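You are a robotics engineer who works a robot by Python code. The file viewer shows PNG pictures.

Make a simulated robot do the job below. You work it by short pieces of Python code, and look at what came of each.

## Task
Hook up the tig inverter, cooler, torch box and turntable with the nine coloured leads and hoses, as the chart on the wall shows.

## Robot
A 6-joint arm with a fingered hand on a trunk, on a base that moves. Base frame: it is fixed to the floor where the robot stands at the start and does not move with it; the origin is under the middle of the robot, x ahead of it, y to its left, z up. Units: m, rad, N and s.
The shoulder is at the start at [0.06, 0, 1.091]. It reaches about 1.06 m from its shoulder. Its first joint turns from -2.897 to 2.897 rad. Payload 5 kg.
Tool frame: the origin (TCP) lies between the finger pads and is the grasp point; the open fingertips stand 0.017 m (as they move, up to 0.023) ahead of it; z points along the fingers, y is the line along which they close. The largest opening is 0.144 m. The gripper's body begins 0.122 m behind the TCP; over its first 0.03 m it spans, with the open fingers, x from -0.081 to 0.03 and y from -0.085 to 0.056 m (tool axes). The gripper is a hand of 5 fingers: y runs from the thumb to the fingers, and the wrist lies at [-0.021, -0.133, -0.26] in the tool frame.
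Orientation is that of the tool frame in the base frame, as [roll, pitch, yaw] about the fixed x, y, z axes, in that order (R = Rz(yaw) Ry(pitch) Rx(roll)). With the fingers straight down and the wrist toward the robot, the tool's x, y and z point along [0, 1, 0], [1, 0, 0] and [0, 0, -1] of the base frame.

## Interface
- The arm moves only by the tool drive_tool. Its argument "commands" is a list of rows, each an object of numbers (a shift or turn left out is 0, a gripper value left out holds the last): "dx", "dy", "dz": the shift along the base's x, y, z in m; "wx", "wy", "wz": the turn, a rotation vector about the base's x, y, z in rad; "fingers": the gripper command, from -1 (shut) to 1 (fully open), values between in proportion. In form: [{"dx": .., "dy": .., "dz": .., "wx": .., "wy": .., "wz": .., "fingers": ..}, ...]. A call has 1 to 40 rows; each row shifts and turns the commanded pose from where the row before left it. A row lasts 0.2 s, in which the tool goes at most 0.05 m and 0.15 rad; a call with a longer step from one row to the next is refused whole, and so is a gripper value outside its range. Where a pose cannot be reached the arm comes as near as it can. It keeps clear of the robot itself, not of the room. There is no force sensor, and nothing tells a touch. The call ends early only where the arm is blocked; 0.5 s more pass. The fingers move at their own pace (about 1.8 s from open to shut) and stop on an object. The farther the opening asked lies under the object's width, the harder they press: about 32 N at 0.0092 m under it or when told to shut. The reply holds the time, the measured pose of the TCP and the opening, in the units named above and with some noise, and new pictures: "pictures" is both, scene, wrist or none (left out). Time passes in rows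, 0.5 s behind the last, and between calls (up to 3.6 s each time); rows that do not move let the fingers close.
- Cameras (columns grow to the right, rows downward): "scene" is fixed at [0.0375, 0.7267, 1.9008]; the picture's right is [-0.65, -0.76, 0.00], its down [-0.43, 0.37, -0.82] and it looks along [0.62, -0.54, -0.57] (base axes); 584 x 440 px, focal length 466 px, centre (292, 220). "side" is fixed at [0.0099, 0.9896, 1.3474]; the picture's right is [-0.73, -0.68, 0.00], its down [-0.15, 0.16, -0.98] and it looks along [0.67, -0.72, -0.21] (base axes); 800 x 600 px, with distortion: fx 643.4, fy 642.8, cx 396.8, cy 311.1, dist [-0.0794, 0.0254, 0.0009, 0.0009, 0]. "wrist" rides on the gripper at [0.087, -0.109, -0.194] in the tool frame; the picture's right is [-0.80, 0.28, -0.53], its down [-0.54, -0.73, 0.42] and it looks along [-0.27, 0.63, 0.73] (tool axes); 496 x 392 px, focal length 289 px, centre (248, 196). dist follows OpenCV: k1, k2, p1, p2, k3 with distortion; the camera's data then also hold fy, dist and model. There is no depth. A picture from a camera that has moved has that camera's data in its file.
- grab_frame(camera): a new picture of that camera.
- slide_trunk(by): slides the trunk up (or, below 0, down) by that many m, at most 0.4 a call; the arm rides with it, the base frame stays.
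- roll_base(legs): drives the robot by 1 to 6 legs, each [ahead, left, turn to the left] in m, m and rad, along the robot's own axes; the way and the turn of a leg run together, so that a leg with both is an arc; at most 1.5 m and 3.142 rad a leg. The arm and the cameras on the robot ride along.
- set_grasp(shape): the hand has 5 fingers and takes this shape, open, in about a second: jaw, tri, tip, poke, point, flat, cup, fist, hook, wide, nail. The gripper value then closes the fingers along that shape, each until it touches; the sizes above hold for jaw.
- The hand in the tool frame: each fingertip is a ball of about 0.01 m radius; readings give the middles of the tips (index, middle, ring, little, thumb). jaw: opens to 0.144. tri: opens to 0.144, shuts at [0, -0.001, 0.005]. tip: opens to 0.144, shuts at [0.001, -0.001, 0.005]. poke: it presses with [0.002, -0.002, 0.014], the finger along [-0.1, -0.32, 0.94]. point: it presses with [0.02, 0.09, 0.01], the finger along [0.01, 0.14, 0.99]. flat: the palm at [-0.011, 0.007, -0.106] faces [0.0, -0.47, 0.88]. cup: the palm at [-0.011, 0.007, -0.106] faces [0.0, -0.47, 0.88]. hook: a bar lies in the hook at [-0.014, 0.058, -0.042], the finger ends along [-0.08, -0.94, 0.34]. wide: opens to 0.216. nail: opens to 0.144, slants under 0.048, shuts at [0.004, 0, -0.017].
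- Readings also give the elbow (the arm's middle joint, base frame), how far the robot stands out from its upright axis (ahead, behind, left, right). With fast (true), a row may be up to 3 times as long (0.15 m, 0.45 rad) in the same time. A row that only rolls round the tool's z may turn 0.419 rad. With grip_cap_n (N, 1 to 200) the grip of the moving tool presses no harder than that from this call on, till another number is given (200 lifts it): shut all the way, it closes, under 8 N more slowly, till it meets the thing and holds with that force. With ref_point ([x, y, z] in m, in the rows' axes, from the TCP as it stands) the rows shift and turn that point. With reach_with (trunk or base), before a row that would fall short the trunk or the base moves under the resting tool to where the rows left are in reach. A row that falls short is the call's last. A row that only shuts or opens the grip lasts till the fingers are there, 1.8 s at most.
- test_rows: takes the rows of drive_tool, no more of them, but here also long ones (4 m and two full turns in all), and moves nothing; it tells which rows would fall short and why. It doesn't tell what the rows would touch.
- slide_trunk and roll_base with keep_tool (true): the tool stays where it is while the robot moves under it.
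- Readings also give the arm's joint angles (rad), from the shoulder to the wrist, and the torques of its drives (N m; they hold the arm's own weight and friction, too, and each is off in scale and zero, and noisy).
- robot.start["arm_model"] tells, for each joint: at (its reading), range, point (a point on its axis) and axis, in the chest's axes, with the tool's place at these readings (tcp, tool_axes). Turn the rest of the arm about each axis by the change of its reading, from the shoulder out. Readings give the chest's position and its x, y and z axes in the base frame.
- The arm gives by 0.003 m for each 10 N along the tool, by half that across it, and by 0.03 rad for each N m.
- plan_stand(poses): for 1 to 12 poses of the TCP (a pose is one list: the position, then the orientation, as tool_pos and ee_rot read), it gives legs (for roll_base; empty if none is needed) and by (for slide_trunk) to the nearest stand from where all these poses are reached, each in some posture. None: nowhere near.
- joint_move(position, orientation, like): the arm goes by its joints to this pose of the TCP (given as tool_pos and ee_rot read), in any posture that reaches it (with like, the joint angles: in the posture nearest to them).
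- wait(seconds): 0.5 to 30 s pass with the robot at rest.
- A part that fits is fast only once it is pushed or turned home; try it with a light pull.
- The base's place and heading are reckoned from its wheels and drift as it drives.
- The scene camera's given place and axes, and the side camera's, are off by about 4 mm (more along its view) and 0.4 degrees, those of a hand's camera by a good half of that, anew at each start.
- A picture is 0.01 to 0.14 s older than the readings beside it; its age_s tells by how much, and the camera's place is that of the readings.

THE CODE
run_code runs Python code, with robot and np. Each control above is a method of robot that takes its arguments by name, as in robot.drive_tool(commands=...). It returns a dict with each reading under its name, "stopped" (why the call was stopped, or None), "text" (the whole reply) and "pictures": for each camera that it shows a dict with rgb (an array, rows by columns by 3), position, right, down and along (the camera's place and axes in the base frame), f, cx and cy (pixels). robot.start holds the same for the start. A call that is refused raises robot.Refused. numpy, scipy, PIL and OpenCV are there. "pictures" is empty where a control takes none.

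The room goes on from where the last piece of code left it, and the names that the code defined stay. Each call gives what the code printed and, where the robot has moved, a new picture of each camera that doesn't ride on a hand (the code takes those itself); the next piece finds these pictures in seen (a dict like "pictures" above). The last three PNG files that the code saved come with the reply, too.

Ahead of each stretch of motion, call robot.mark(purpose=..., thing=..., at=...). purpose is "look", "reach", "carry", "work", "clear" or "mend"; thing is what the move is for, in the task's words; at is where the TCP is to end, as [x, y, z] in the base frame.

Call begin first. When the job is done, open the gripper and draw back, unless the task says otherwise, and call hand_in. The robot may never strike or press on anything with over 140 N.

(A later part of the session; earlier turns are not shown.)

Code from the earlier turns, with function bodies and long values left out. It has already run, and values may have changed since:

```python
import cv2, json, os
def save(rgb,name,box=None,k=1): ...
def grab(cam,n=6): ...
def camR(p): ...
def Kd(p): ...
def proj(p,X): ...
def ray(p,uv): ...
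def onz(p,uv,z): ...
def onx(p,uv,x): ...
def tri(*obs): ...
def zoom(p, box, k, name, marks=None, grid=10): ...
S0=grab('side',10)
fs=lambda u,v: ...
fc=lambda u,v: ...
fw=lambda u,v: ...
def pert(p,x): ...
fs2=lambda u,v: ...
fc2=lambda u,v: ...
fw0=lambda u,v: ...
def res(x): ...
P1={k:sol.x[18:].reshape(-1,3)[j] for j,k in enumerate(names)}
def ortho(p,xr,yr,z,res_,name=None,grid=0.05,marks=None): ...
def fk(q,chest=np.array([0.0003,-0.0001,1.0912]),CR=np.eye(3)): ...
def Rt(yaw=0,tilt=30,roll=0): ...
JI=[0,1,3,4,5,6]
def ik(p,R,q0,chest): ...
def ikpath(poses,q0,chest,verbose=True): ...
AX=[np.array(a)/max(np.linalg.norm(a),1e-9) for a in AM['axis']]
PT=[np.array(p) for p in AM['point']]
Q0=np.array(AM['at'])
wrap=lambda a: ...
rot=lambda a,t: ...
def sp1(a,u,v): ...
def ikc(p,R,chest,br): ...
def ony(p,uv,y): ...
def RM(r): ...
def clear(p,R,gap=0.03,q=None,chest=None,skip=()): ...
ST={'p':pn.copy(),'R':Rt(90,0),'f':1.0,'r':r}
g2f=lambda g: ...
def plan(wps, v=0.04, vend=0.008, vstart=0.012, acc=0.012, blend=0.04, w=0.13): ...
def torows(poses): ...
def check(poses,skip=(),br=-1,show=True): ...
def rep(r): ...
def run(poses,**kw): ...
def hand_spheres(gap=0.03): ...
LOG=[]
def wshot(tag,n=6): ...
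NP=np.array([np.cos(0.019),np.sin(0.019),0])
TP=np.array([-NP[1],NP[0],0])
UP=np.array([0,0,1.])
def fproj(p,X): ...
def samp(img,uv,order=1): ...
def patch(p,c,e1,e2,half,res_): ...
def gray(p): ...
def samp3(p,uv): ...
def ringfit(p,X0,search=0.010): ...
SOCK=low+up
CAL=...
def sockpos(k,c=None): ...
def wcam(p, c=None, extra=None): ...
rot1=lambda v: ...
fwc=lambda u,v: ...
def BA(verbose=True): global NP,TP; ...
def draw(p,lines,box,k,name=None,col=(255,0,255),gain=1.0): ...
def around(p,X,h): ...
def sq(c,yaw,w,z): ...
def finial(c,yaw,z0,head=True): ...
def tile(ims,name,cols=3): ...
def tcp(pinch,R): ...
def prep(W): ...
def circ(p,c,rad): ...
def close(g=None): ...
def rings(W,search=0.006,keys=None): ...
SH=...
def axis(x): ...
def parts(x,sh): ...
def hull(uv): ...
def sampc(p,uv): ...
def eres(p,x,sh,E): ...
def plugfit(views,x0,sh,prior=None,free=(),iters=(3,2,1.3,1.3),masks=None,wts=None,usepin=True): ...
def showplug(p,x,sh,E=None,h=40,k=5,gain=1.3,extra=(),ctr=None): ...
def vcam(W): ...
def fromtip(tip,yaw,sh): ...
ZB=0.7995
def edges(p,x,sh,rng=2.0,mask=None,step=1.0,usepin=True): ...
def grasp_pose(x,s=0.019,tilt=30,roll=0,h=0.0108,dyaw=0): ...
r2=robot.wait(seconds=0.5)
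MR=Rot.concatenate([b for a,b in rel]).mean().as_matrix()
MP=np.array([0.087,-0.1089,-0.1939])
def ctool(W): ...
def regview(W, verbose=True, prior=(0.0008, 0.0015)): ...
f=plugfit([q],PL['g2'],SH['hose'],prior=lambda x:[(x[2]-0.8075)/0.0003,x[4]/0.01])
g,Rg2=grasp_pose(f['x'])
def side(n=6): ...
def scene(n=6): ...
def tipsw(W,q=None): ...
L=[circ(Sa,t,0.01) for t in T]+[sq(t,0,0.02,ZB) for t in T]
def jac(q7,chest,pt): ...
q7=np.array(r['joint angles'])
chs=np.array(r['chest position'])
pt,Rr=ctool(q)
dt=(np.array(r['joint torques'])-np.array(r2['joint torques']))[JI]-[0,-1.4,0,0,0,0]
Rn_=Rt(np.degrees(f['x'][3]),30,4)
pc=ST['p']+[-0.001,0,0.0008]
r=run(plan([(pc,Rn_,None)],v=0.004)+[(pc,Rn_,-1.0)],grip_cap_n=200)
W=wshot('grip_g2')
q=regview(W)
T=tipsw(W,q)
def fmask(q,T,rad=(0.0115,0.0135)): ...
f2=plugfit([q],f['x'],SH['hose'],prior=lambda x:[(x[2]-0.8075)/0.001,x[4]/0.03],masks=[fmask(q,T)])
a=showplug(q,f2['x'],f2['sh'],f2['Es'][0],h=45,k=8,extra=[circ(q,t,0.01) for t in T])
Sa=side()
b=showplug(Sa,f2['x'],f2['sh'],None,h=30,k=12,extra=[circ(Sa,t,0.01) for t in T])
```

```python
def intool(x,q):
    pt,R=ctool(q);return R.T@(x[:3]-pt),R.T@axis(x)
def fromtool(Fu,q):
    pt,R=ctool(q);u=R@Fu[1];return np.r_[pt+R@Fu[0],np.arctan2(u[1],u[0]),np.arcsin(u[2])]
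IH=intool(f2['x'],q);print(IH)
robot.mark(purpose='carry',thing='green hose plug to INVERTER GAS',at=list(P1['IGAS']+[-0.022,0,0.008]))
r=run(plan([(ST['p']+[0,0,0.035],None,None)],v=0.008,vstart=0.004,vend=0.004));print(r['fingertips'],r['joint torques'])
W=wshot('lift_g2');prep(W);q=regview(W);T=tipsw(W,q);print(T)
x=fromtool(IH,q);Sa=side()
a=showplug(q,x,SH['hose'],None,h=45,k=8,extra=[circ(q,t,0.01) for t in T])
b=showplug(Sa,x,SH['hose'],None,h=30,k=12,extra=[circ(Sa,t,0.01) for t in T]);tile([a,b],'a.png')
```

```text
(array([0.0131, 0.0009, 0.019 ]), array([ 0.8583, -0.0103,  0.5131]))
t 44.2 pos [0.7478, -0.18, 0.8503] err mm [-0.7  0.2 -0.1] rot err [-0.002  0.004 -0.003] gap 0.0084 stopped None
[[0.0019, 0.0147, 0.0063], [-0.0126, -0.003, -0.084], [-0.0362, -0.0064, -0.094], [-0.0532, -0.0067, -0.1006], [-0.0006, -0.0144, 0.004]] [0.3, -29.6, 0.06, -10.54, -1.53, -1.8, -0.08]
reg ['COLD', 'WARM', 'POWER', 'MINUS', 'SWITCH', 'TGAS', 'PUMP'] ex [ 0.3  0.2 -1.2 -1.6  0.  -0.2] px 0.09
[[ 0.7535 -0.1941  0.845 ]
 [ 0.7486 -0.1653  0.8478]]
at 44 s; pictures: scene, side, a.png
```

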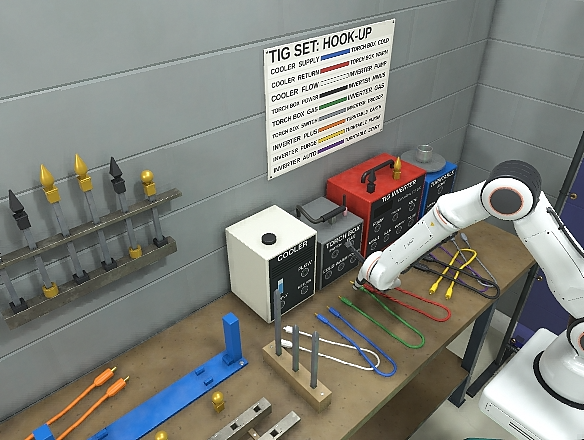

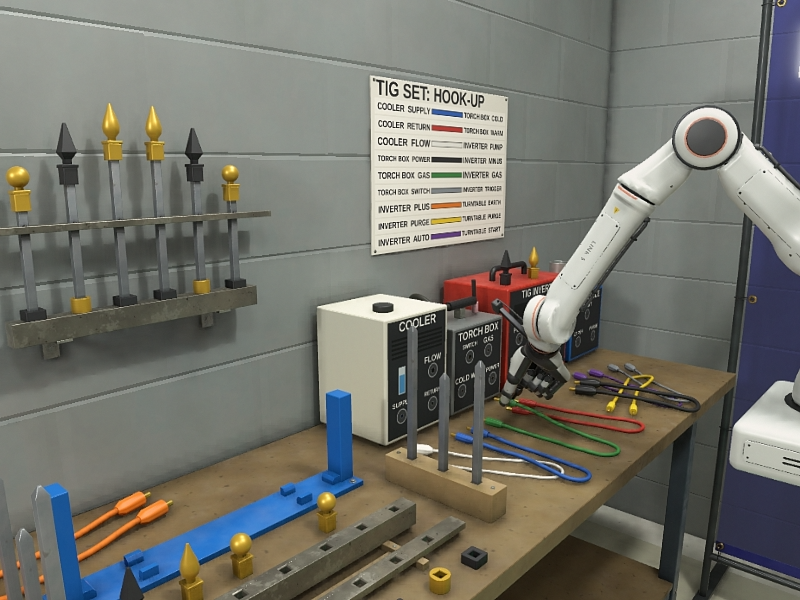

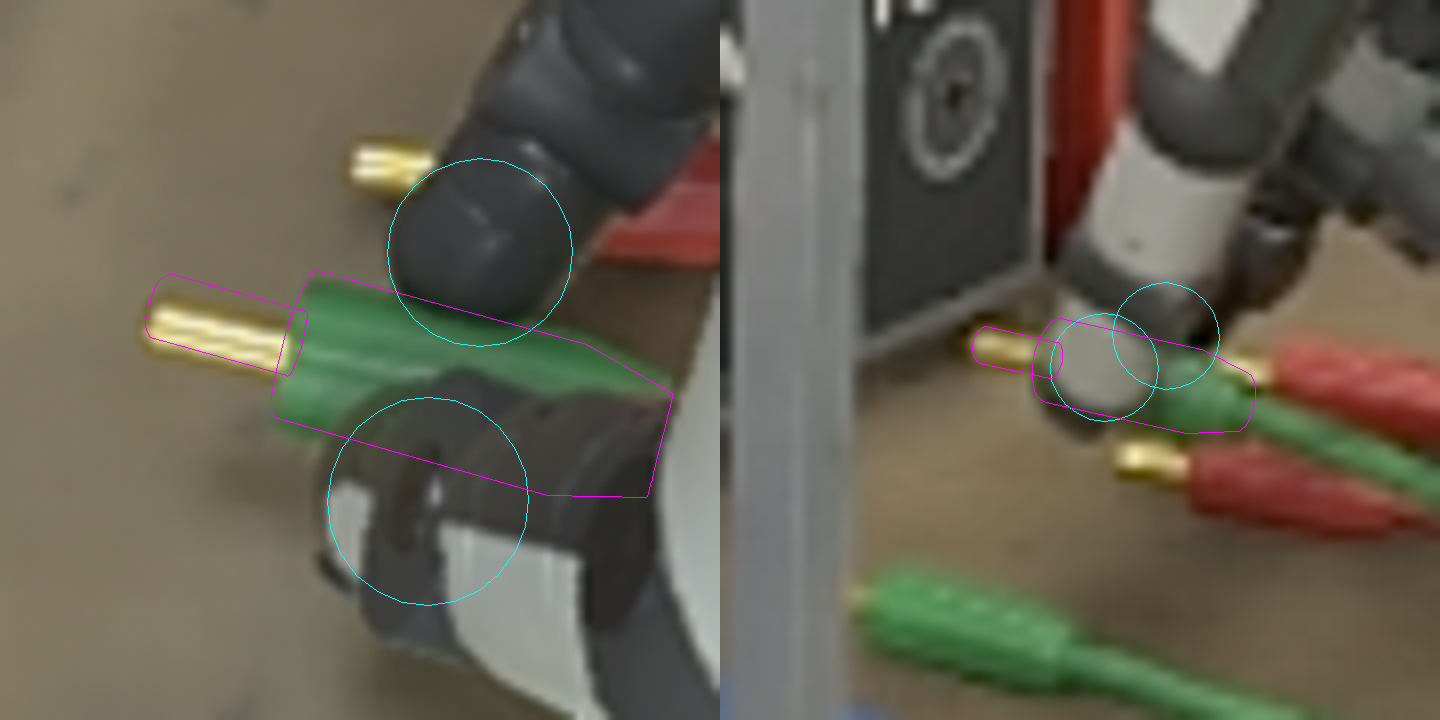

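```python
def smask(S,T):
    cs=fproj(S,T);rp=0.0135*S['f']/((T[1]-S['position'])@S['along'])
    return lambda Q:(np.linalg.norm(Q-cs[1],axis=1)<rp+0.7)|(Q[:,0]>cs[1][0]-rp*0.5)
f3=plugfit([q],x,SH['hose'],prior=lambda z:[(z[2]-x[2])/0.001,(z[4]-x[4])/0.03],masks=[fmask(q,T)]);print(x,f3['x'],f3['rms'],f3['sd'])
f4=plugfit([q,Sa],x,SH['hose'],prior=lambda z:[(z[2]-x[2])/0.002,(z[4]-x[4])/0.06],masks=[fmask(q,T),smask(Sa,T)]);print(f4['x'],f4['rms'],f4['sd'],f4['n'])
IH=intool(f3['x'],q);print(IH)
def pose_for(IH,sh,tip,roll=0,u=None):
    # tool pose that puts the pin's tip at tip, with the plug along the socket's axis
    u=NP if u is None else u;R0=Rt(np.degrees(np.arctan2(u[1],u[0])),30,roll);a=R0@IH[1];c=np.cross(a,u)
    R=rot1(c/max(np.linalg.norm(c),1e-9)*np.arcsin(np.linalg.norm(c)))@R0
    return tip-R@(IH[0]+IH[1]*sh['lp']),R
pS,RS=pose_for(IH,SH['hose'],P1['IGAS']-NP*0.012,roll=0)
ps=plan([(ST['p']+[-0.01,-0.03,0.035],None,None),(pS+[-0.035,0.04,0.015],RS),(pS+[-0.015,0,0.002],RS,None,0.015),(pS,RS,None,0.008)],v=0.028,vend=0.004,vstart=0.006,acc=0.008);check(ps)
r=run(ps);print(r['fingertips'])
W=wshot('so_IGAS');prep(W);q=regview(W);T=tipsw(W,q);x=fromtool(IH,q);Sa=side()
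f3=plugfit([q],x,SH['hose'],prior=lambda z:[(z[2]-x[2])/0.001,(z[4]-x[4])/0.03],masks=[fmask(q,T)]);print(x,f3['x'],f3['rms'],f3['sd'])
a=showplug(q,f3['x'],SH['hose'],f3['Es'][0],h=45,k=8,extra=[circ(q,t,0.01) for t in T],ctr=f3['tip'])
b=showplug(Sa,f3['x'],SH['hose'],None,h=30,k=12,extra=[circ(Sa,t,0.01) for t in T]);tile([a,b],'a.png')
zoom(Sa,(460,300,680,460),6,'b.png')
```

```text
[ 0.7687 -0.1791  0.8405  0.0681 -0.019 ] [ 0.768  -0.1779  0.8402  0.1016 -0.0272] [0.22] [0.0003 0.0004 0.001  0.0115 0.0239]
[ 0.7677 -0.1779  0.8405  0.0773 -0.0806] [0.22, 0.14] [0.0003 0.0003 0.0008 0.0141 0.0296] [61, 5]
(array([ 0.0124, -0.0002,  0.0191]), array([ 0.8521, -0.0431,  0.5216]))
rows 16 clear (0.0354, 'inv', 0, 15) J4 1.70..2.02 J5 -0.82..-0.67 J6 0.06..0.20 elbow>=1.81 maxstep 0.05
t 48.0 pos [0.7965, -0.4337, 0.8694] err mm [-0.2  0.5  0.8] rot err [0.002 0.    0.   ] gap 0.0086 stopped None
[[0.001, 0.0133, 0.0063], [-0.0122, -0.0024, -0.084], [-0.0363, -0.0062, -0.0928], [-0.0523, -0.0064, -0.1007], [0.0016, -0.0137, 0.0037]]
reg ['MINUS', 'IGAS', 'PUMP', 'TRIGGER', 'AUTO'] ex [ 0.1 -0.  -0.8 -1.1  0.5  0.2] px 0.03
[ 0.8173 -0.4333  0.8597  0.0163  0.0008] [ 0.8181 -0.4347  0.8596  0.0209 -0.0031] [0.79] [0.0003 0.0005 0.001  0.0161 0.0256]
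at 48 s; pictures: scene, side, a.png, b.png
```

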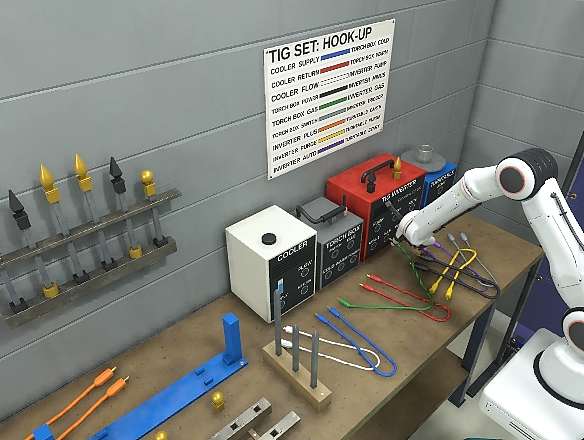

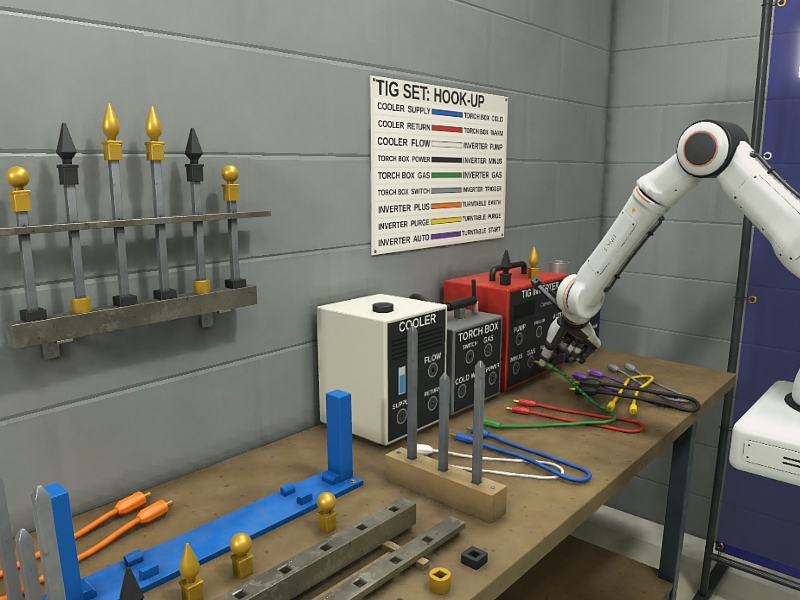

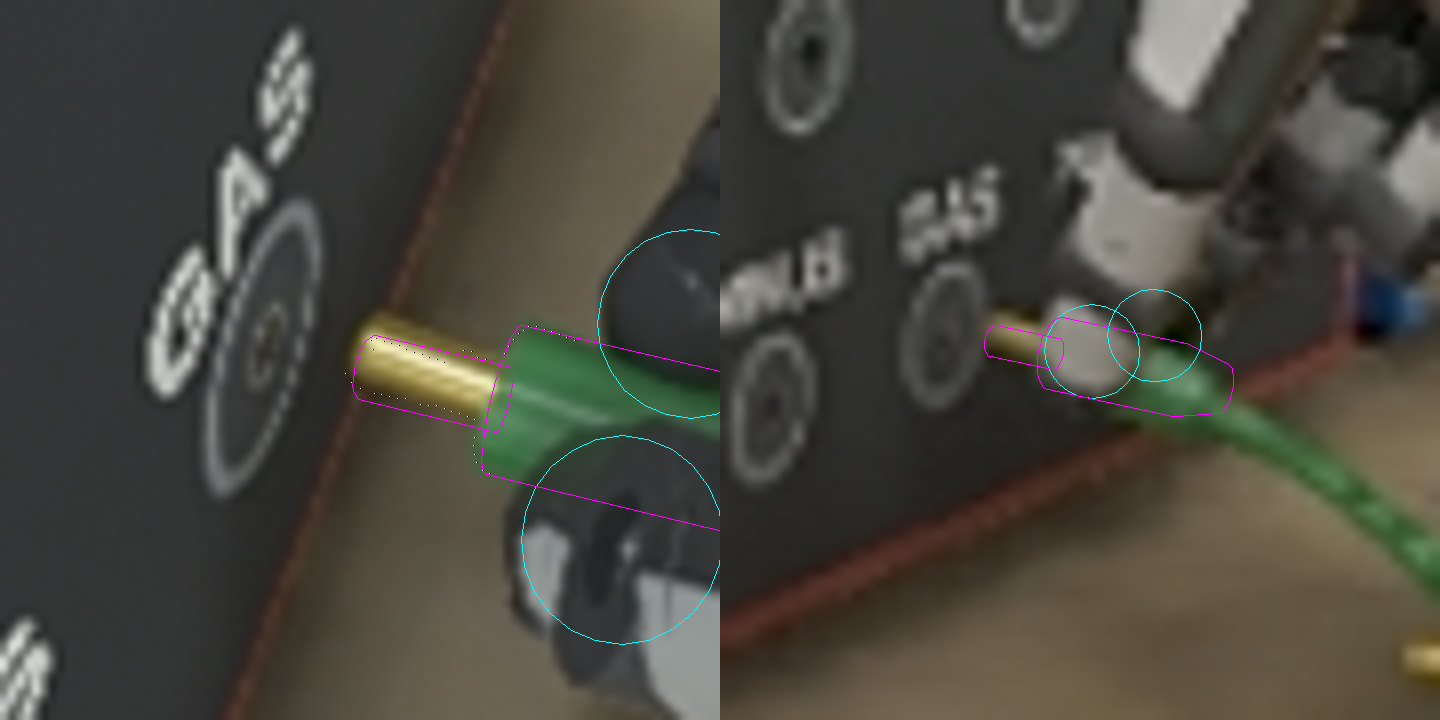

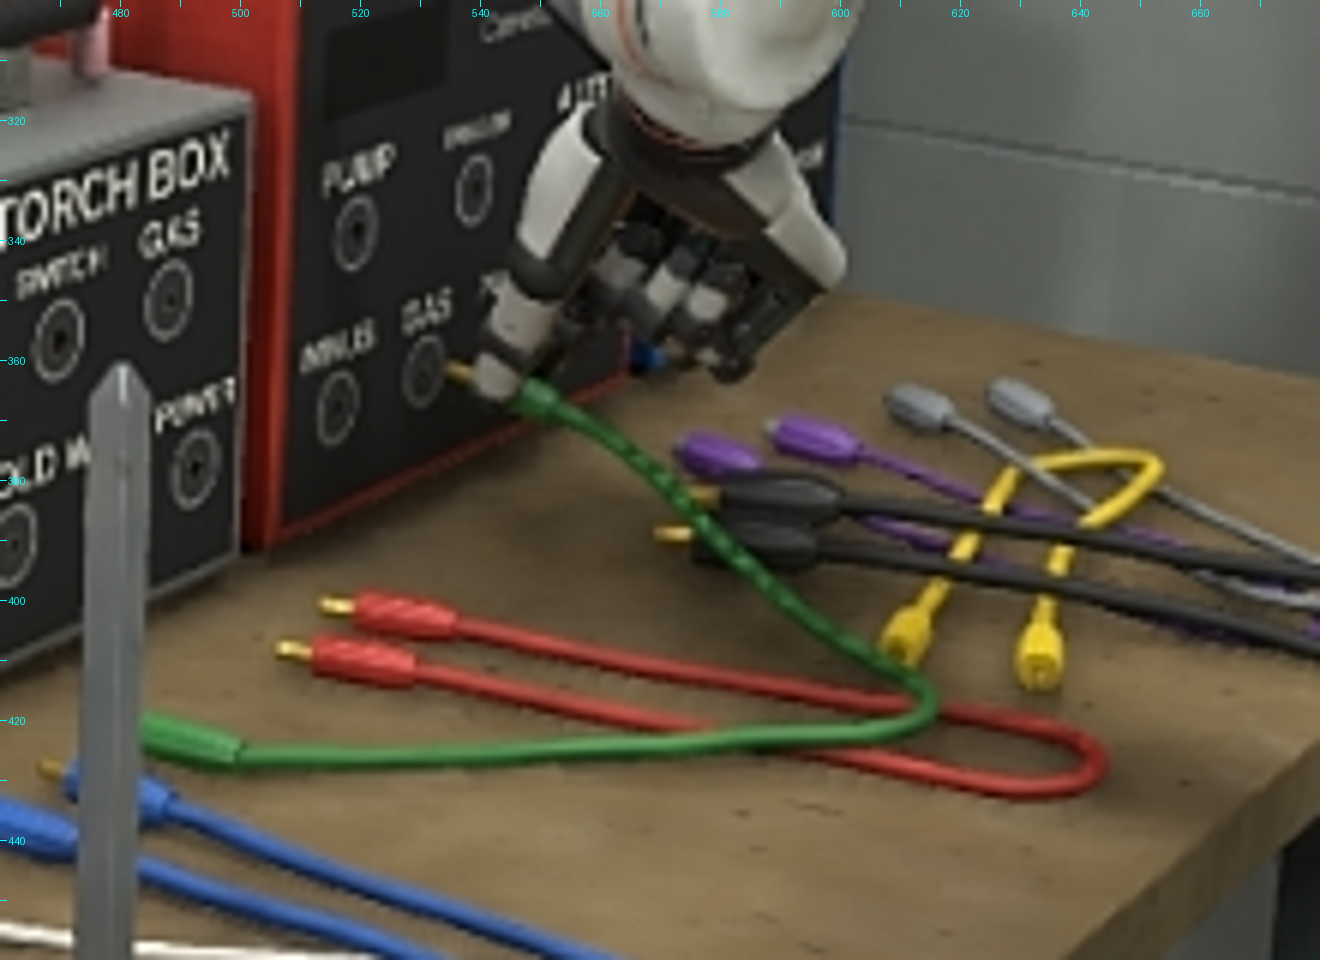

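```python
def regside(S,near,maxd=0.2):
    d=[]
    for k in SOCK:
        if np.linalg.norm(P1[k]-near)<maxd and k in S0['rings']:
            d.append(S0['rings'][k]['uv']-fproj(S,P1[k])[0])
    d=np.median(d,0) if d else np.zeros(2);S=dict(S);S['cx']+=d[0];S['cy']+=d[1];return S,d
def chroma(C):
    Y=np.clip(C.mean(-1,keepdims=True),1,None);return (C-Y)*(130/(Y+40))
def xprof(S,x,s,score,half=4.0):
    # centre of a coloured band across the plug's axis, at station s: gives point and normal in the picture
    a,b=fproj(S,[x[:3]+axis(x)*s,x[:3]+axis(x)*(s+0.005)]);t=(b-a)/np.linalg.norm(b-a);n=np.array([t[1],-t[0]]);ts=np.arange(-half,half+.01,0.1)
    v=score(sampc(S,a+ts[:,None]*n));k=np.argmax(v*np.exp(-0.5*(ts/half)**2));lo=hi=k;base=np.percentile(v,15);th=base+0.45*(v[k]-base)
    while lo>0 and v[lo]>th:lo-=1
    while hi<len(v)-1 and v[hi]>th:hi+=1
    return a+n*(ts[lo]+ts[hi])/2,n,v[k]-base,ts[hi]-ts[lo]
goldsc=lambda C:np.clip((C[:,:2].mean(1)-C[:,2])*(130/(np.clip(C.mean(1),1,None)+40)),0,70)
def handfit(q,x0,sh,T,pinch_s=0.018,sobs=None,S=None,pri=(0.0012,0.12)):
    c=x0[:3]-axis(x0)*pinch_s;best=None;m=fmask(q,T)
    def prior(z):
        r=list((z[:3]-axis(z)*pinch_s-c)/[0.003,0.002,pri[0]])+[(z[4]-x0[4])/pri[1],(z[3]-x0[3])/0.12]
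        for s,pt,n,sg in sobs or []: r.append((fproj(S,z[:3]+axis(z)*s)[0]-pt)@n/sg)
        return np.array(r)
    for dy,dp in[(0,0),(-0.07,0.08),(0.07,-0.05),(-0.15,0.15),(0.14,0)]:
        z=x0.copy();z[3]+=dy;z[4]+=dp;z[:3]=c+axis(z)*pinch_s
        f=plugfit([q],z,sh,prior=prior,masks=[m],iters=(3,2,1.3));E=f['Es'][0]
        sc=(np.exp(-(eres(q,f['x'],sh,E)/0.4)**2)*E[:,5]).sum()
        if best is None or sc>best[0]+0.5:best=(sc,f)
    best[1]['score']=best[0];return best[1]
Sr,d=regside(Sa,P1['IGAS']);print(d)
f5=handfit(q,x,SH['hose'],T);print(f5['x'],f5['rms'],f5['sd'],f5['score'])
ob=[(s,)+xprof(Sr,f5['x'],s,goldsc,3.5) for s in(0.008,0.011,0.013)];print(ob)
gsc=lambda C:chroma(C)@np.array([-1,2,-1.])/2.45
ob2=[(s,)+xprof(Sr,f5['x'],s,gsc,6) for s in(-0.036,-0.04,-0.045,-0.05)];print(ob2)
sobs=[(s,pt,n,0.3) for s,pt,n,_,_ in ob]+[(s,pt,n,0.6) for s,pt,n,_,_ in ob2[1:3]]
f6=handfit(q,x,SH['hose'],T,sobs=sobs,S=Sr);print(f6['x'],f6['rms'],f6['sd'],f6['score'])
rel3=lambda v:(np.array([NP,TP,UP])@v*1000).round(1)
for f_ in(f5,f6):print('tip-socket',rel3(f_['tip']-P1['IGAS']),np.degrees(f_['x'][3:]).round(1))
a=showplug(q,f6['x'],SH['hose'],f6['Es'][0],h=36,k=10,ctr=f6['x'][:3])
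b=showplug(Sr,f6['x'],SH['hose'],None,h=18,k=20);tile([a,b],'a.png')
```

```text
[0.007  0.0451]
[ 0.8185 -0.4337  0.8622 -0.0234  0.1326] [0.34] [0.0003 0.0006 0.001  0.0163 0.0314] 23.82412541954074
[(0.008, array([536.9646, 361.9632]), array([-0.3544,  0.9351]), np.float64(40.60435050996705), np.float64(4.700000000000005)), (0.011, array([535.9392, 361.735 ]), array([-0.3544,  0.9351]), np.float64(40.36525636479845), np.float64(4.600000000000005)), (0.013, array([535.2922, 361.4898]), array([-0.3544,  0.9351]), np.float64(33.0504226558449), np.float64(4.600000000000005))]
[(-0.036, array([551.5729, 367.18  ]), array([-0.3545,  0.9351]), np.float64(38.3592953218259), np.float64(6.499999999999977)), (-0.04, array([552.7724, 368.0625]), array([-0.3545,  0.9351]), np.float64(40.20197371511904), np.float64(5.099999999999982)), (-0.045, array([554.2418, 369.2612]), array([-0.3545,  0.9351]), np.float64(44.01814831189951), np.float64(4.299999999999985)), (-0.05, array([555.93  , 369.9012]), array([-0.3545,  0.9351]), np.float64(52.46082973090968), np.float64(4.699999999999983))]
[ 0.8189 -0.4344  0.8609 -0.0181  0.1422] [0.3] [0.0002 0.0003 0.0005 0.0126 0.0218] 24.181610592806578
tip-socket [-10.9   0.2   5.5] [-1.3  7.6]
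tip-socket [-10.5  -0.4   4.3] [-1.   8.1]
at 48 s; pictures: a.png
```

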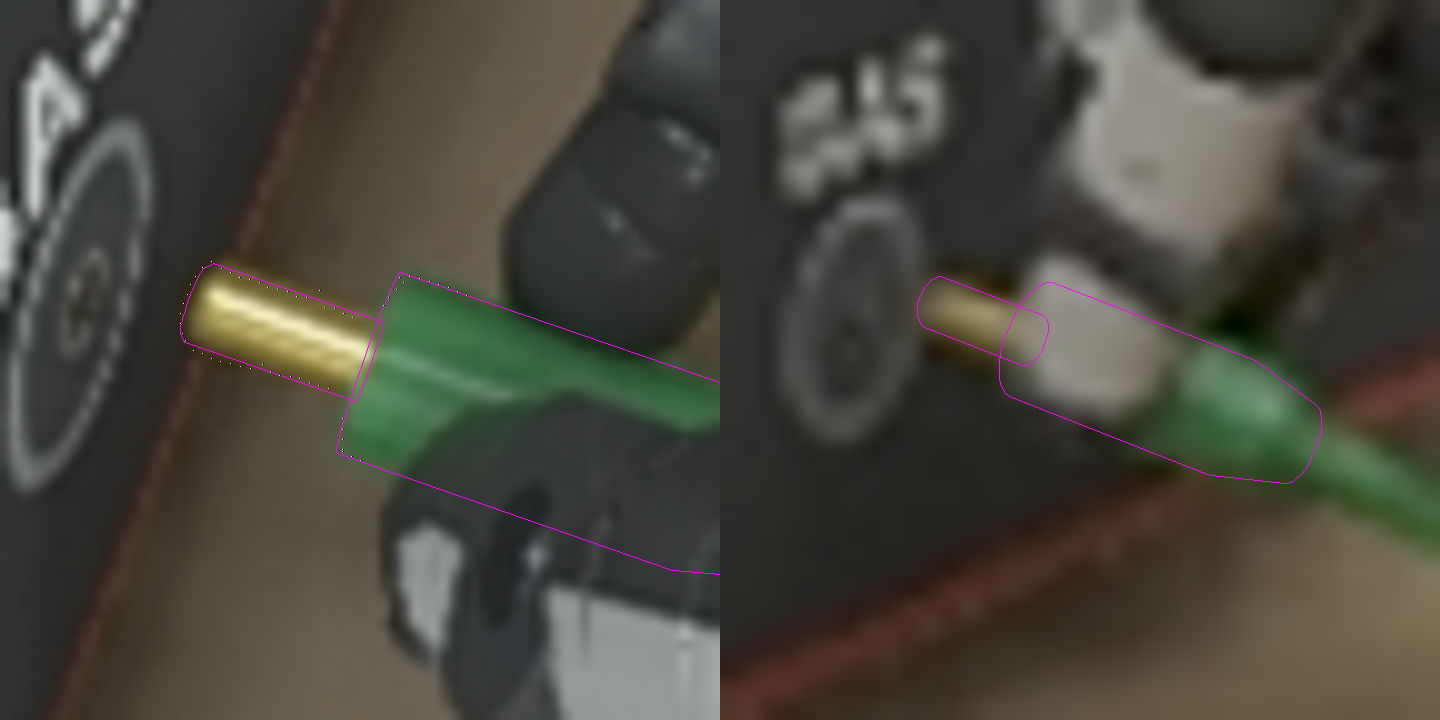

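```python
def relmove(x,sh,tip,yaw,pitch):
    # commanded tool pose that takes the measured plug x to the wanted tip and direction
    a=axis(x);b=axis(np.r_[0,0,0,yaw,pitch]);c=np.cross(a,b);dR=rot1(c/max(np.linalg.norm(c),1e-9)*np.arcsin(np.linalg.norm(c)))
    t0=x[:3]+a*sh['lp'];return tip+dR@(ST['p']-t0),dR@ST['R']
def colsc(col):
    v=np.array(col,float);v=v-v.mean();v/=np.linalg.norm(v);return lambda C:chroma(C)@v
COL=dict(green=(60,140,70),blue=(50,100,210),red=(200,50,50),yellow=(230,200,40),orange=(240,120,40),purple=(120,60,160))
def measure(tag,IH,sh,sock,col=None,pinch_s=0.018,useside=True,tail=True,save='a.png',pinst=(0.008,0.011,0.013)):
    W=wshot(tag);prep(W);q=regview(W);T=tipsw(W,q);x=fromtool(IH,q);Sr,_=regside(side(),P1[sock])
    f=handfit(q,x,sh,T,pinch_s);print('wrist only',rel3(f['tip']-P1[sock]),np.degrees(f['x'][3:]-[CAL['ang'],0]).round(1),f['rms'],round(f['score'],1))
    if useside:
        sobs=[]
        for s in pinst:
            pt,n,c,w=xprof(Sr,f['x'],s,goldsc if sh['gold'] else (lambda C:C.mean(1)),3.5)
            if c>15 and w<6.5:sobs.append((s,pt,n,0.3))
        if tail and col in COL:
            for s in(-sh['lb']+0.002,-sh['lb']-0.003):
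                pt,n,c,w=xprof(Sr,f['x'],s,colsc(COL[col]),6)
                if c>15 and w<9:sobs.append((s,pt,n,0.6))
        f=handfit(q,x,sh,T,pinch_s,sobs,Sr);print('with side ',rel3(f['tip']-P1[sock]),np.degrees(f['x'][3:]-[CAL['ang'],0]).round(1),f['rms'],round(f['score'],1),[round(float((fproj(Sr,f['x'][:3]+axis(f['x'])*s)[0]-pt)@n),2) for s,pt,n,_ in sobs])
    ax=[np.array([P1[sock],P1[sock]-NP*0.012])]
    a=showplug(q,f['x'],sh,f['Es'][0],h=36,k=10,ctr=f['x'][:3],extra=ax);b=showplug(Sr,f['x'],sh,None,h=18,k=20,extra=ax)
    if save:tile([a,b],save)
    f['IH']=intool(f['x'],q);f['q']=q;f['S']=Sr;f['W']=W
    print('tool tilt %.1f'%np.degrees(np.arcsin(ST['R'][2,0])),'fingers',np.array(ST['r']['fingertips'])[[0,4]].tolist(),'tq',ST['r']['joint torques'])
    return f
IH=intool(f6['x'],q)
robot.mark(purpose='work',thing='green hose plug into INVERTER GAS',at=list(P1['IGAS']+[-0.022,0,0.01]))
p,R=relmove(f6['x'],SH['hose'],P1['IGAS']-NP*0.003,CAL['ang'],np.radians(3.5))
r=run(plan([(p,R,None)],v=0.004,vstart=0.003,vend=0.002,w=0.03))
f=measure('near_IGAS',IH,SH['hose'],'IGAS','green')
```

```text
t 49.1 pos [0.8048, -0.4335, 0.8692] err mm [0.  1.4 1.8] rot err [ 0.    -0.002 -0.001] gap 0.0081 stopped None
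reg ['MINUS', 'PUMP', 'TRIGGER'] ex [ 0.4 -0.5 -0.3 -0.5  1.1  0.6] px 0.05
wrist only [-3.8 -0.5 -0.6] [-0.3  3.6] [0.16] 30.1
with side  [-3.8 -0.5 -0.5] [-0.1  4.1] [0.17] 30.9 [-0.11, 0.08, 0.03, 0.12, -0.27]
tool tilt 26.8 fingers [[0.001, 0.0133, 0.0063], [0.0006, -0.0132, 0.0038]] tq [0.34, -33.4, 0.19, -12.33, -1.48, -1.63, -0.05]
at 50 s; pictures: scene, side, a.png
```

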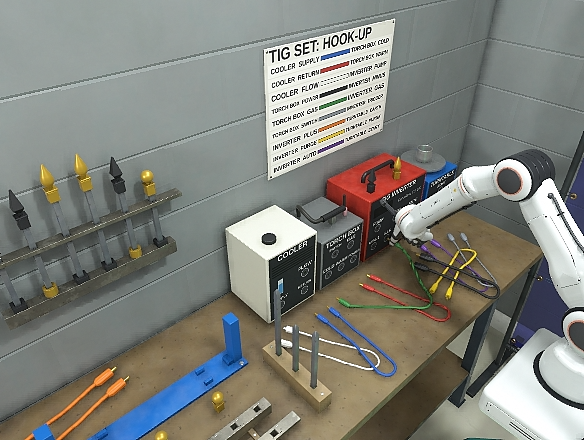

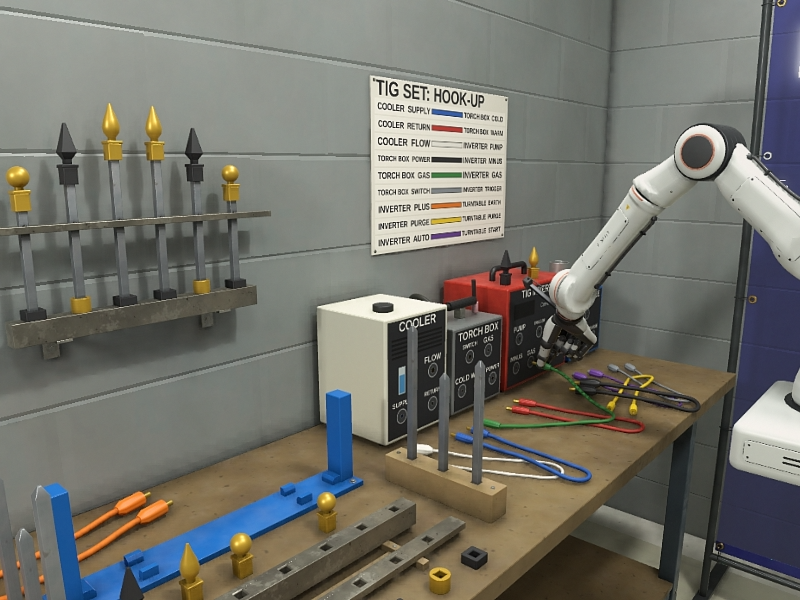

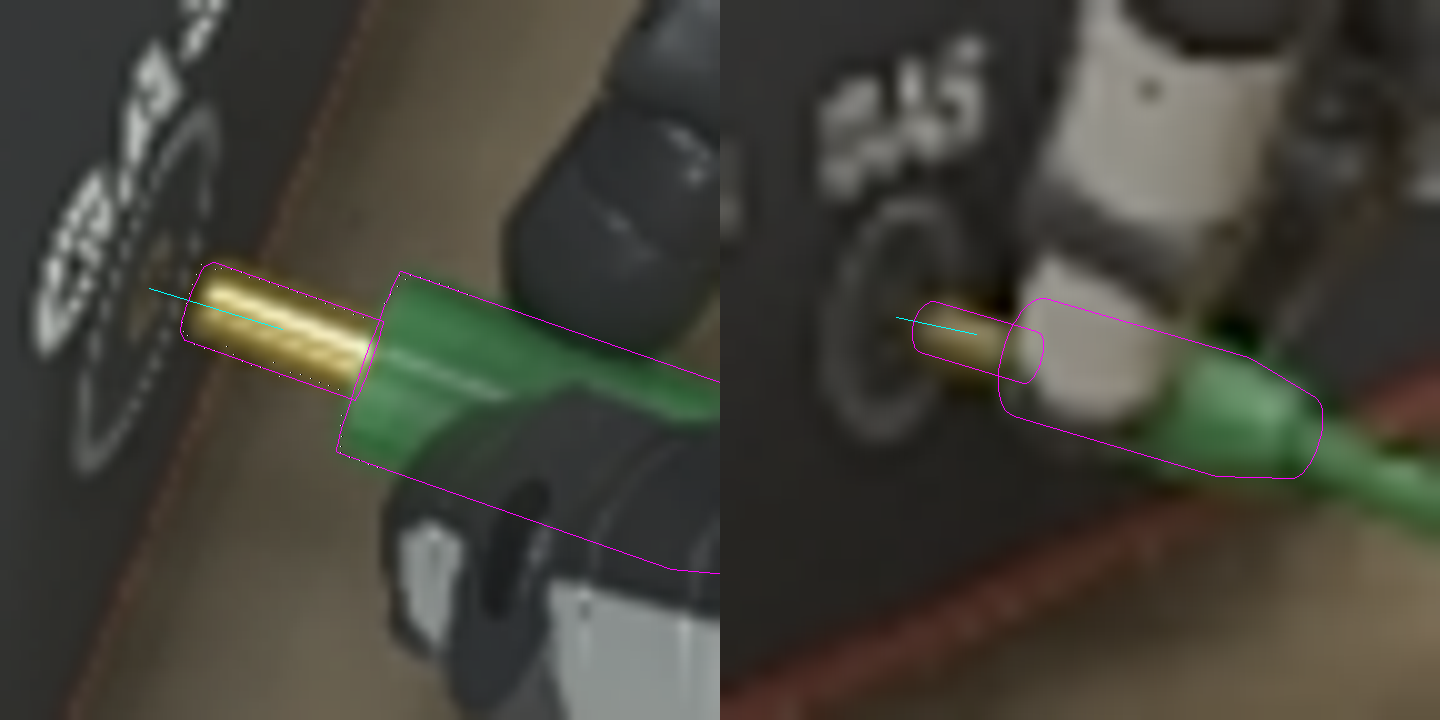

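```python
IH=f['IH']
p=ST['p']+NP*0.005+TP*0.0004+UP*0.0005
r=run(plan([(p,None,None),(p+NP*0.007+UP*0.0008,None,None)],v=0.003,vstart=0.003,vend=0.002,blend=0.001))
def inmeasure(tag,IH,sh,sock,save='a.png'):
    W=wshot(tag);prep(W);q=regview(W);T=tipsw(W,q);x=fromtool(IH,q);Sr,_=regside(side(4),P1[sock])
    f=plugfit([q],x,sh,prior=lambda z:[(z[2]-x[2])/0.001,(z[4]-x[4])/0.05],masks=[fmask(q,T)],usepin=False,iters=(4,3,2,1.3))
    print('face-socket',rel3(f['x'][:3]-P1[sock]),'if no slip',rel3(x[:3]-P1[sock]),np.degrees(f['x'][3:]-[CAL['ang'],0]).round(1),f['rms'],'fingers',np.array(ST['r']['fingertips'])[[0,4]].tolist(),'tq',ST['r']['joint torques'])
    ax=[np.array([P1[sock],P1[sock]-NP*0.012])]
    a=showplug(q,f['x'],sh,f['Es'][0],h=36,k=10,ctr=f['x'][:3],extra=ax);b=showplug(Sr,f['x'],sh,None,h=18,k=20,extra=ax)
    if save:tile([a,b],save)
    f['IH']=intool(f['x'],q);f['q']=q;f['S']=Sr;return f
fi=inmeasure('half_IGAS',IH,SH['hose'],'IGAS')
```

```text
t 51.1 pos [0.8117, -0.4364, 0.8682] err mm [-5.1 -2.1 -0.5] rot err [-0.003  0.006 -0.007] gap 0.0081 stopped None
face-socket [-7.6  0.3 -0.4] if no slip [-8.3 -1.  -0.4] [-1.   4.3] [0.08] fingers [[0.0025, 0.0133, 0.0057], [-0.0019, -0.0107, 0.0034]] tq [-4.27, -36.29, 0.06, -18.39, -2.38, 0.74, 0.31]
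at 52 s; pictures: scene, side, a.png
```

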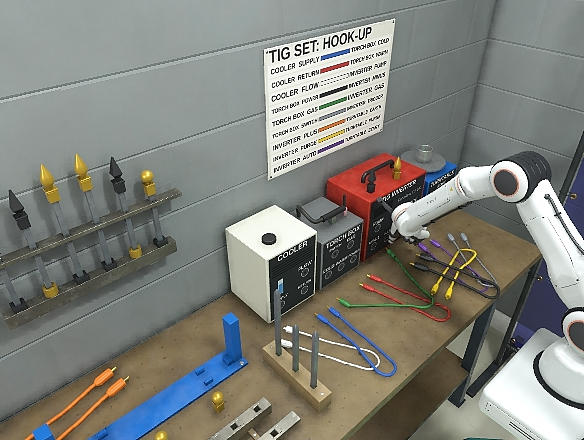

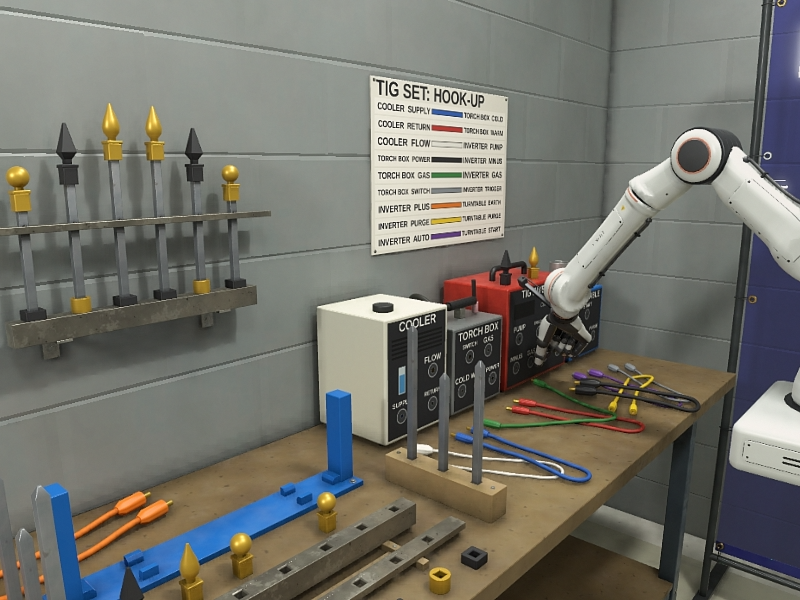

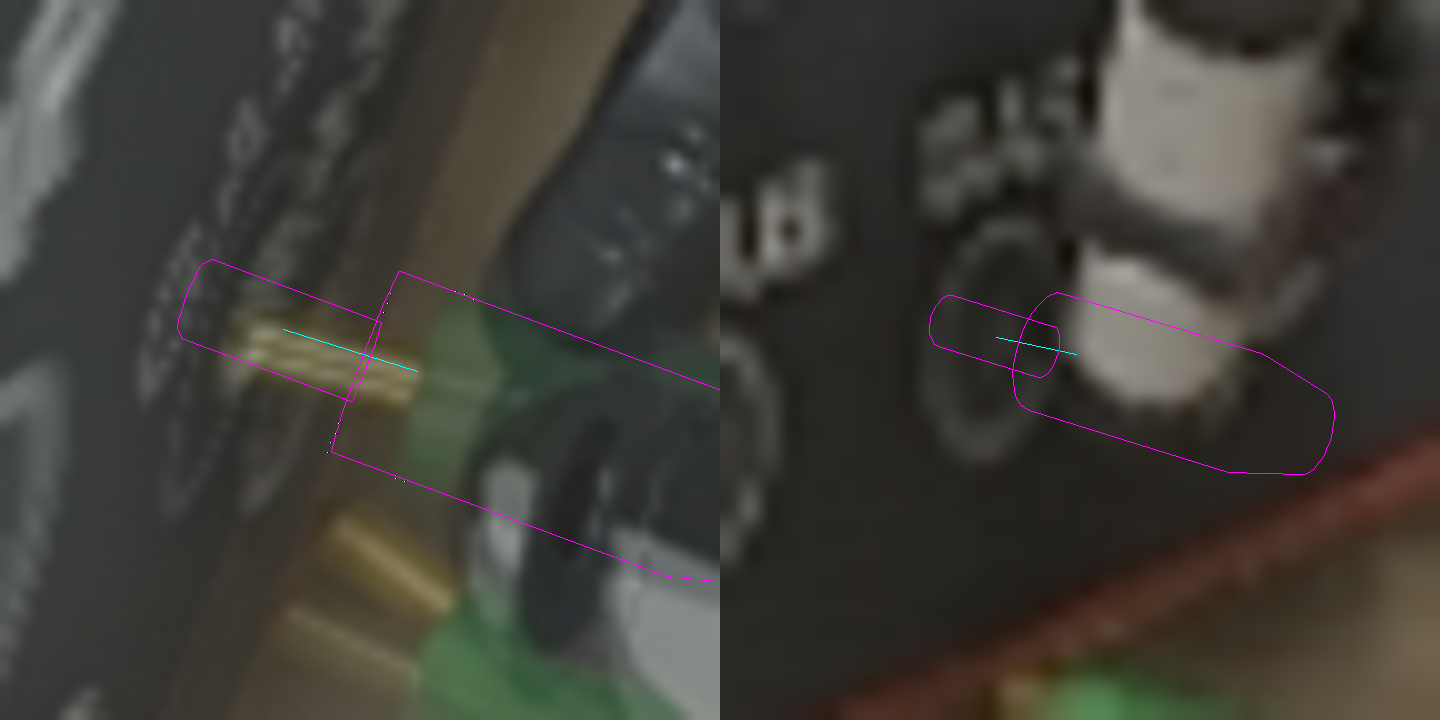

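```python
prev=None
for W in LOG[1:]:
    if 'raw' not in W:prep(W)
    if W['tag'] in('at_g2b','pre_g2b'):continue
    chs=np.array(W['r']['chest position']);CRm=np.array(W['r']['chest axes']).T;U,_,Vt=np.linalg.svd(CRm);CRm=U@Vt
    def qq(p,R): return ikc(CRm.T@(np.array(p)-chs),CRm.T@R,np.zeros(3),-1)
    Rc=camR(W['raw']);Rt0=Rc.T@MR;pt0=W['raw']['position']-Rt0@MP
    qc=qq(*W['cmd']);qm=qq(W['r']['tool_pos'],RM(W['r']));qk=qq(pt0,Rt0)
    print(W['tag'].ljust(9),'read-cmd',((qm-qc)[JI]*1e3).round(1),'cam-cmd',((qk-qc)[JI]*1e3).round(1),'pos cam-cmd',((pt0-W['cmd'][0])*1e3).round(1),'dir',np.sign((qc-prev)[JI]).astype(int) if prev is not None else '', 'qread-qm',((np.array(W['r']['joint angles'])-qm)[JI]*1e3).round(1));prev=qc
def wshot(tag,n=4):
    ps=[robot.grab_frame(camera='wrist')['pictures']['wrist'] for i in range(n+1)]
    fr=[np.asarray(q['rgb']).astype(np.float32) for q in ps];dif=[float(np.abs(cv2.blur(a-fr[-1],(3,3)))[200:300,150:300].max()) for a in fr]
    keep=[i for i in range(len(fr)) if dif[i]<14]
    p=dict(ps[-1]);a=np.mean([fr[i] for i in keep],0);p['f32']=a;p['rgb']=np.clip(a+.5,0,255).astype(np.uint8);p['first']=ps[0]
    for k in('position','right','down','along'):p[k]=np.mean([ps[i][k] for i in keep],0)
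    if len(keep)<len(fr):print('frames differ',np.round(dif))
    p['tag']=tag;p['r']={k:v for k,v in ST['r'].items() if k not in('pictures',)};p['cmd']=(ST['p'].copy(),ST['R'].copy());LOG.append(p);return p
W=wshot('after_drop');prep(W);q=wcam(W);zoom(q,(0,0,496,392),2.5,'a.png',grid=20)
Sa=side();Ca=scene();zoom(Sa,(460,300,680,460),6,'b.png');ortho(Ca,(0.42,0.9),(-0.75,0.0),0.806,0.0006,'c.png')
```

```text
hoverblk  read-cmd [-1.2  1.  -0.   0.   1.2 -3.2] cam-cmd [-0.3 -1.7  1.1 -1.6  3.6 -5.6] pos cam-cmd [-0.1  0.8 -0. ] dir  qread-qm [ 4.7  0.3  1.3 -2.7  2.6 -0.7]
preblk    read-cmd [-1.8 -2.2 -1.   8.2 -2.2 -7.8] cam-cmd [-1.   1.5 -1.2  1.3 -0.2 -2.2] pos cam-cmd [-0.1  0.6 -0.6] dir [ 1  1 -1 -1  1  1] qread-qm [ 2.   1.6  0.3 -5.1  1.8  2.2]
gripblk   read-cmd [-1.2 -0.2 -3.4  6.1 -2.  -6. ] cam-cmd [ 2.7 -1.2 -3.8  4.6 -1.9 -9.2] pos cam-cmd [ 1.4 -0.7  1.2] dir [ 1  1 -1 -1  1  1] qread-qm [ 4.   0.6 -0.2 -4.1  1.6 -2. ]
parkblk   read-cmd [ -2.    8.1 -14.5   6.2  -8.1  -3.5] cam-cmd [-2.4  4.4 -7.9  6.1 -6.3 -1.8] pos cam-cmd [1.2 1.7 0. ] dir [ 1 -1 -1  1 -1 -1] qread-qm [ 1.4 -6.3  6.9  0.7  0.5 -0.8]
pregold   read-cmd [-1.1 -5.2  3.4  4.6  4.5 -9.9] cam-cmd [ 0.9 -4.9  5.8 -1.2  6.  -4.2] pos cam-cmd [-1.6  0.7  0.1] dir [-1  1  1 -1  1  1] qread-qm [ 1.4 -4.7  4.3 -1.9 -0.6 -0.1]
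gripgold  read-cmd [  2.7  -4.   -0.8   4.3   6.7 -15.3] cam-cmd [ 1.8  1.4 -2.9  0.7  3.8 -8.1] pos cam-cmd [ 0.7 -0.2 -0.6] dir [ 1  1 -1 -1  1  1] qread-qm [-0.5  1.5  1.6 -2.7 -2.4  3.3]
parkgold  read-cmd [ 0.6  4.2 -3.2  5.6  1.9 -8.2] cam-cmd [-0.5  0.8  0.8  2.3  2.1 -6.5] pos cam-cmd [ 0.2  1.2 -1.5] dir [ 1 -1 -1  1 -1 -1] qread-qm [-1.2 -5.   3.7 -0.9 -1.  -0.2]
afterpark read-cmd [  5.4  -6.9   3.5  12.7   4.6 -16.9] cam-cmd [ 2.7 -8.2  5.4  8.6  2.7 -9.4] pos cam-cmd [-2.3  0.2  1.6] dir [ 1 -1  1 -1  1  1] qread-qm [-1.9  1.7 -0.6 -2.6 -1.5  6.2]
pre_g2    read-cmd [ -6.5  -0.6   4.2   4.4 -10.7   7.5] cam-cmd [-8.6  0.9  1.1  9.4 -9.8  3. ] pos cam-cmd [-2.4  2.6 -0.4] dir [-1  1  1 -1 -1  1] qread-qm [-0.8 -1.8 -1.9  6.4 -0.4 -8.2]
at_g2     read-cmd [-2.9 -7.7  0.8 12.1 -7.4 -5.2] cam-cmd [-2.5 -8.1  0.5 11.9 -7.7 -7.5] pos cam-cmd [0.3 0.4 4.5] dir [ 1  1 -1 -1  1  1] qread-qm [ 0.6 -2.4 -0.4  2.6 -0.3 -4.5]
grip_g2   read-cmd [  1.   -7.4  -2.2  18.9  -5.2 -18.1] cam-cmd [ 0.5 -6.3  1.5  5.1 -3.  -6.8] pos cam-cmd [ 0.3 -0.7  3.1] dir [ 1 -1  1 -1  1 -1] qread-qm [-2.5  1.1  0.2 -2.3 -1.3  5.3]
lift_g2   read-cmd [-1.8  0.6 -2.8 12.3 -5.3 -7.4] cam-cmd [ -1.3  -3.3  -1.1  14.4  -3.8 -11.6] pos cam-cmd [-0.9  0.4  1.3] dir [-1 -1  1  1 -1 -1] qread-qm [ 0.5 -3.2  0.2  4.6 -0.1 -6.8]
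so_IGAS   read-cmd [-0.2 -2.6  1.4  3.   1.6 -3.5] cam-cmd [-1.3 -4.6  2.8  1.6  2.7 -2.3] pos cam-cmd [0.1 1.5 1.6] dir [ 1  1 -1 -1  1 -1] qread-qm [-1.7 -2.9  2.5 -1.6  0.5  0.6]
near_IGAS read-cmd [-2.5 -4.2  2.5  3.1 -1.8  1. ] cam-cmd [-3.5 -2.7  5.9 -5.5 -3.5 13.3] pos cam-cmd [-0.9  1.6  0.4] dir [ 1  1 -1  1 -1 -1] qread-qm [ 0.2 -0.5  1.5 -1.9 -0.5  2.5]
half_IGAS read-cmd [ 1.5 -5.3 10.5  2.  -7.5  3.7] cam-cmd [-1.7 -1.2  1.8  3.6 -6.   1.3] pos cam-cmd [-1.2  0.1  0.2] dir [-1  1 -1  1 -1 -1] qread-qm [ 0.9 -3.7  6.8 -6.9  1.7  4.8]
frames differ [19.  4. 21. 16.  0.]
at 52 s; pictures: a.png, b.png, c.png
```

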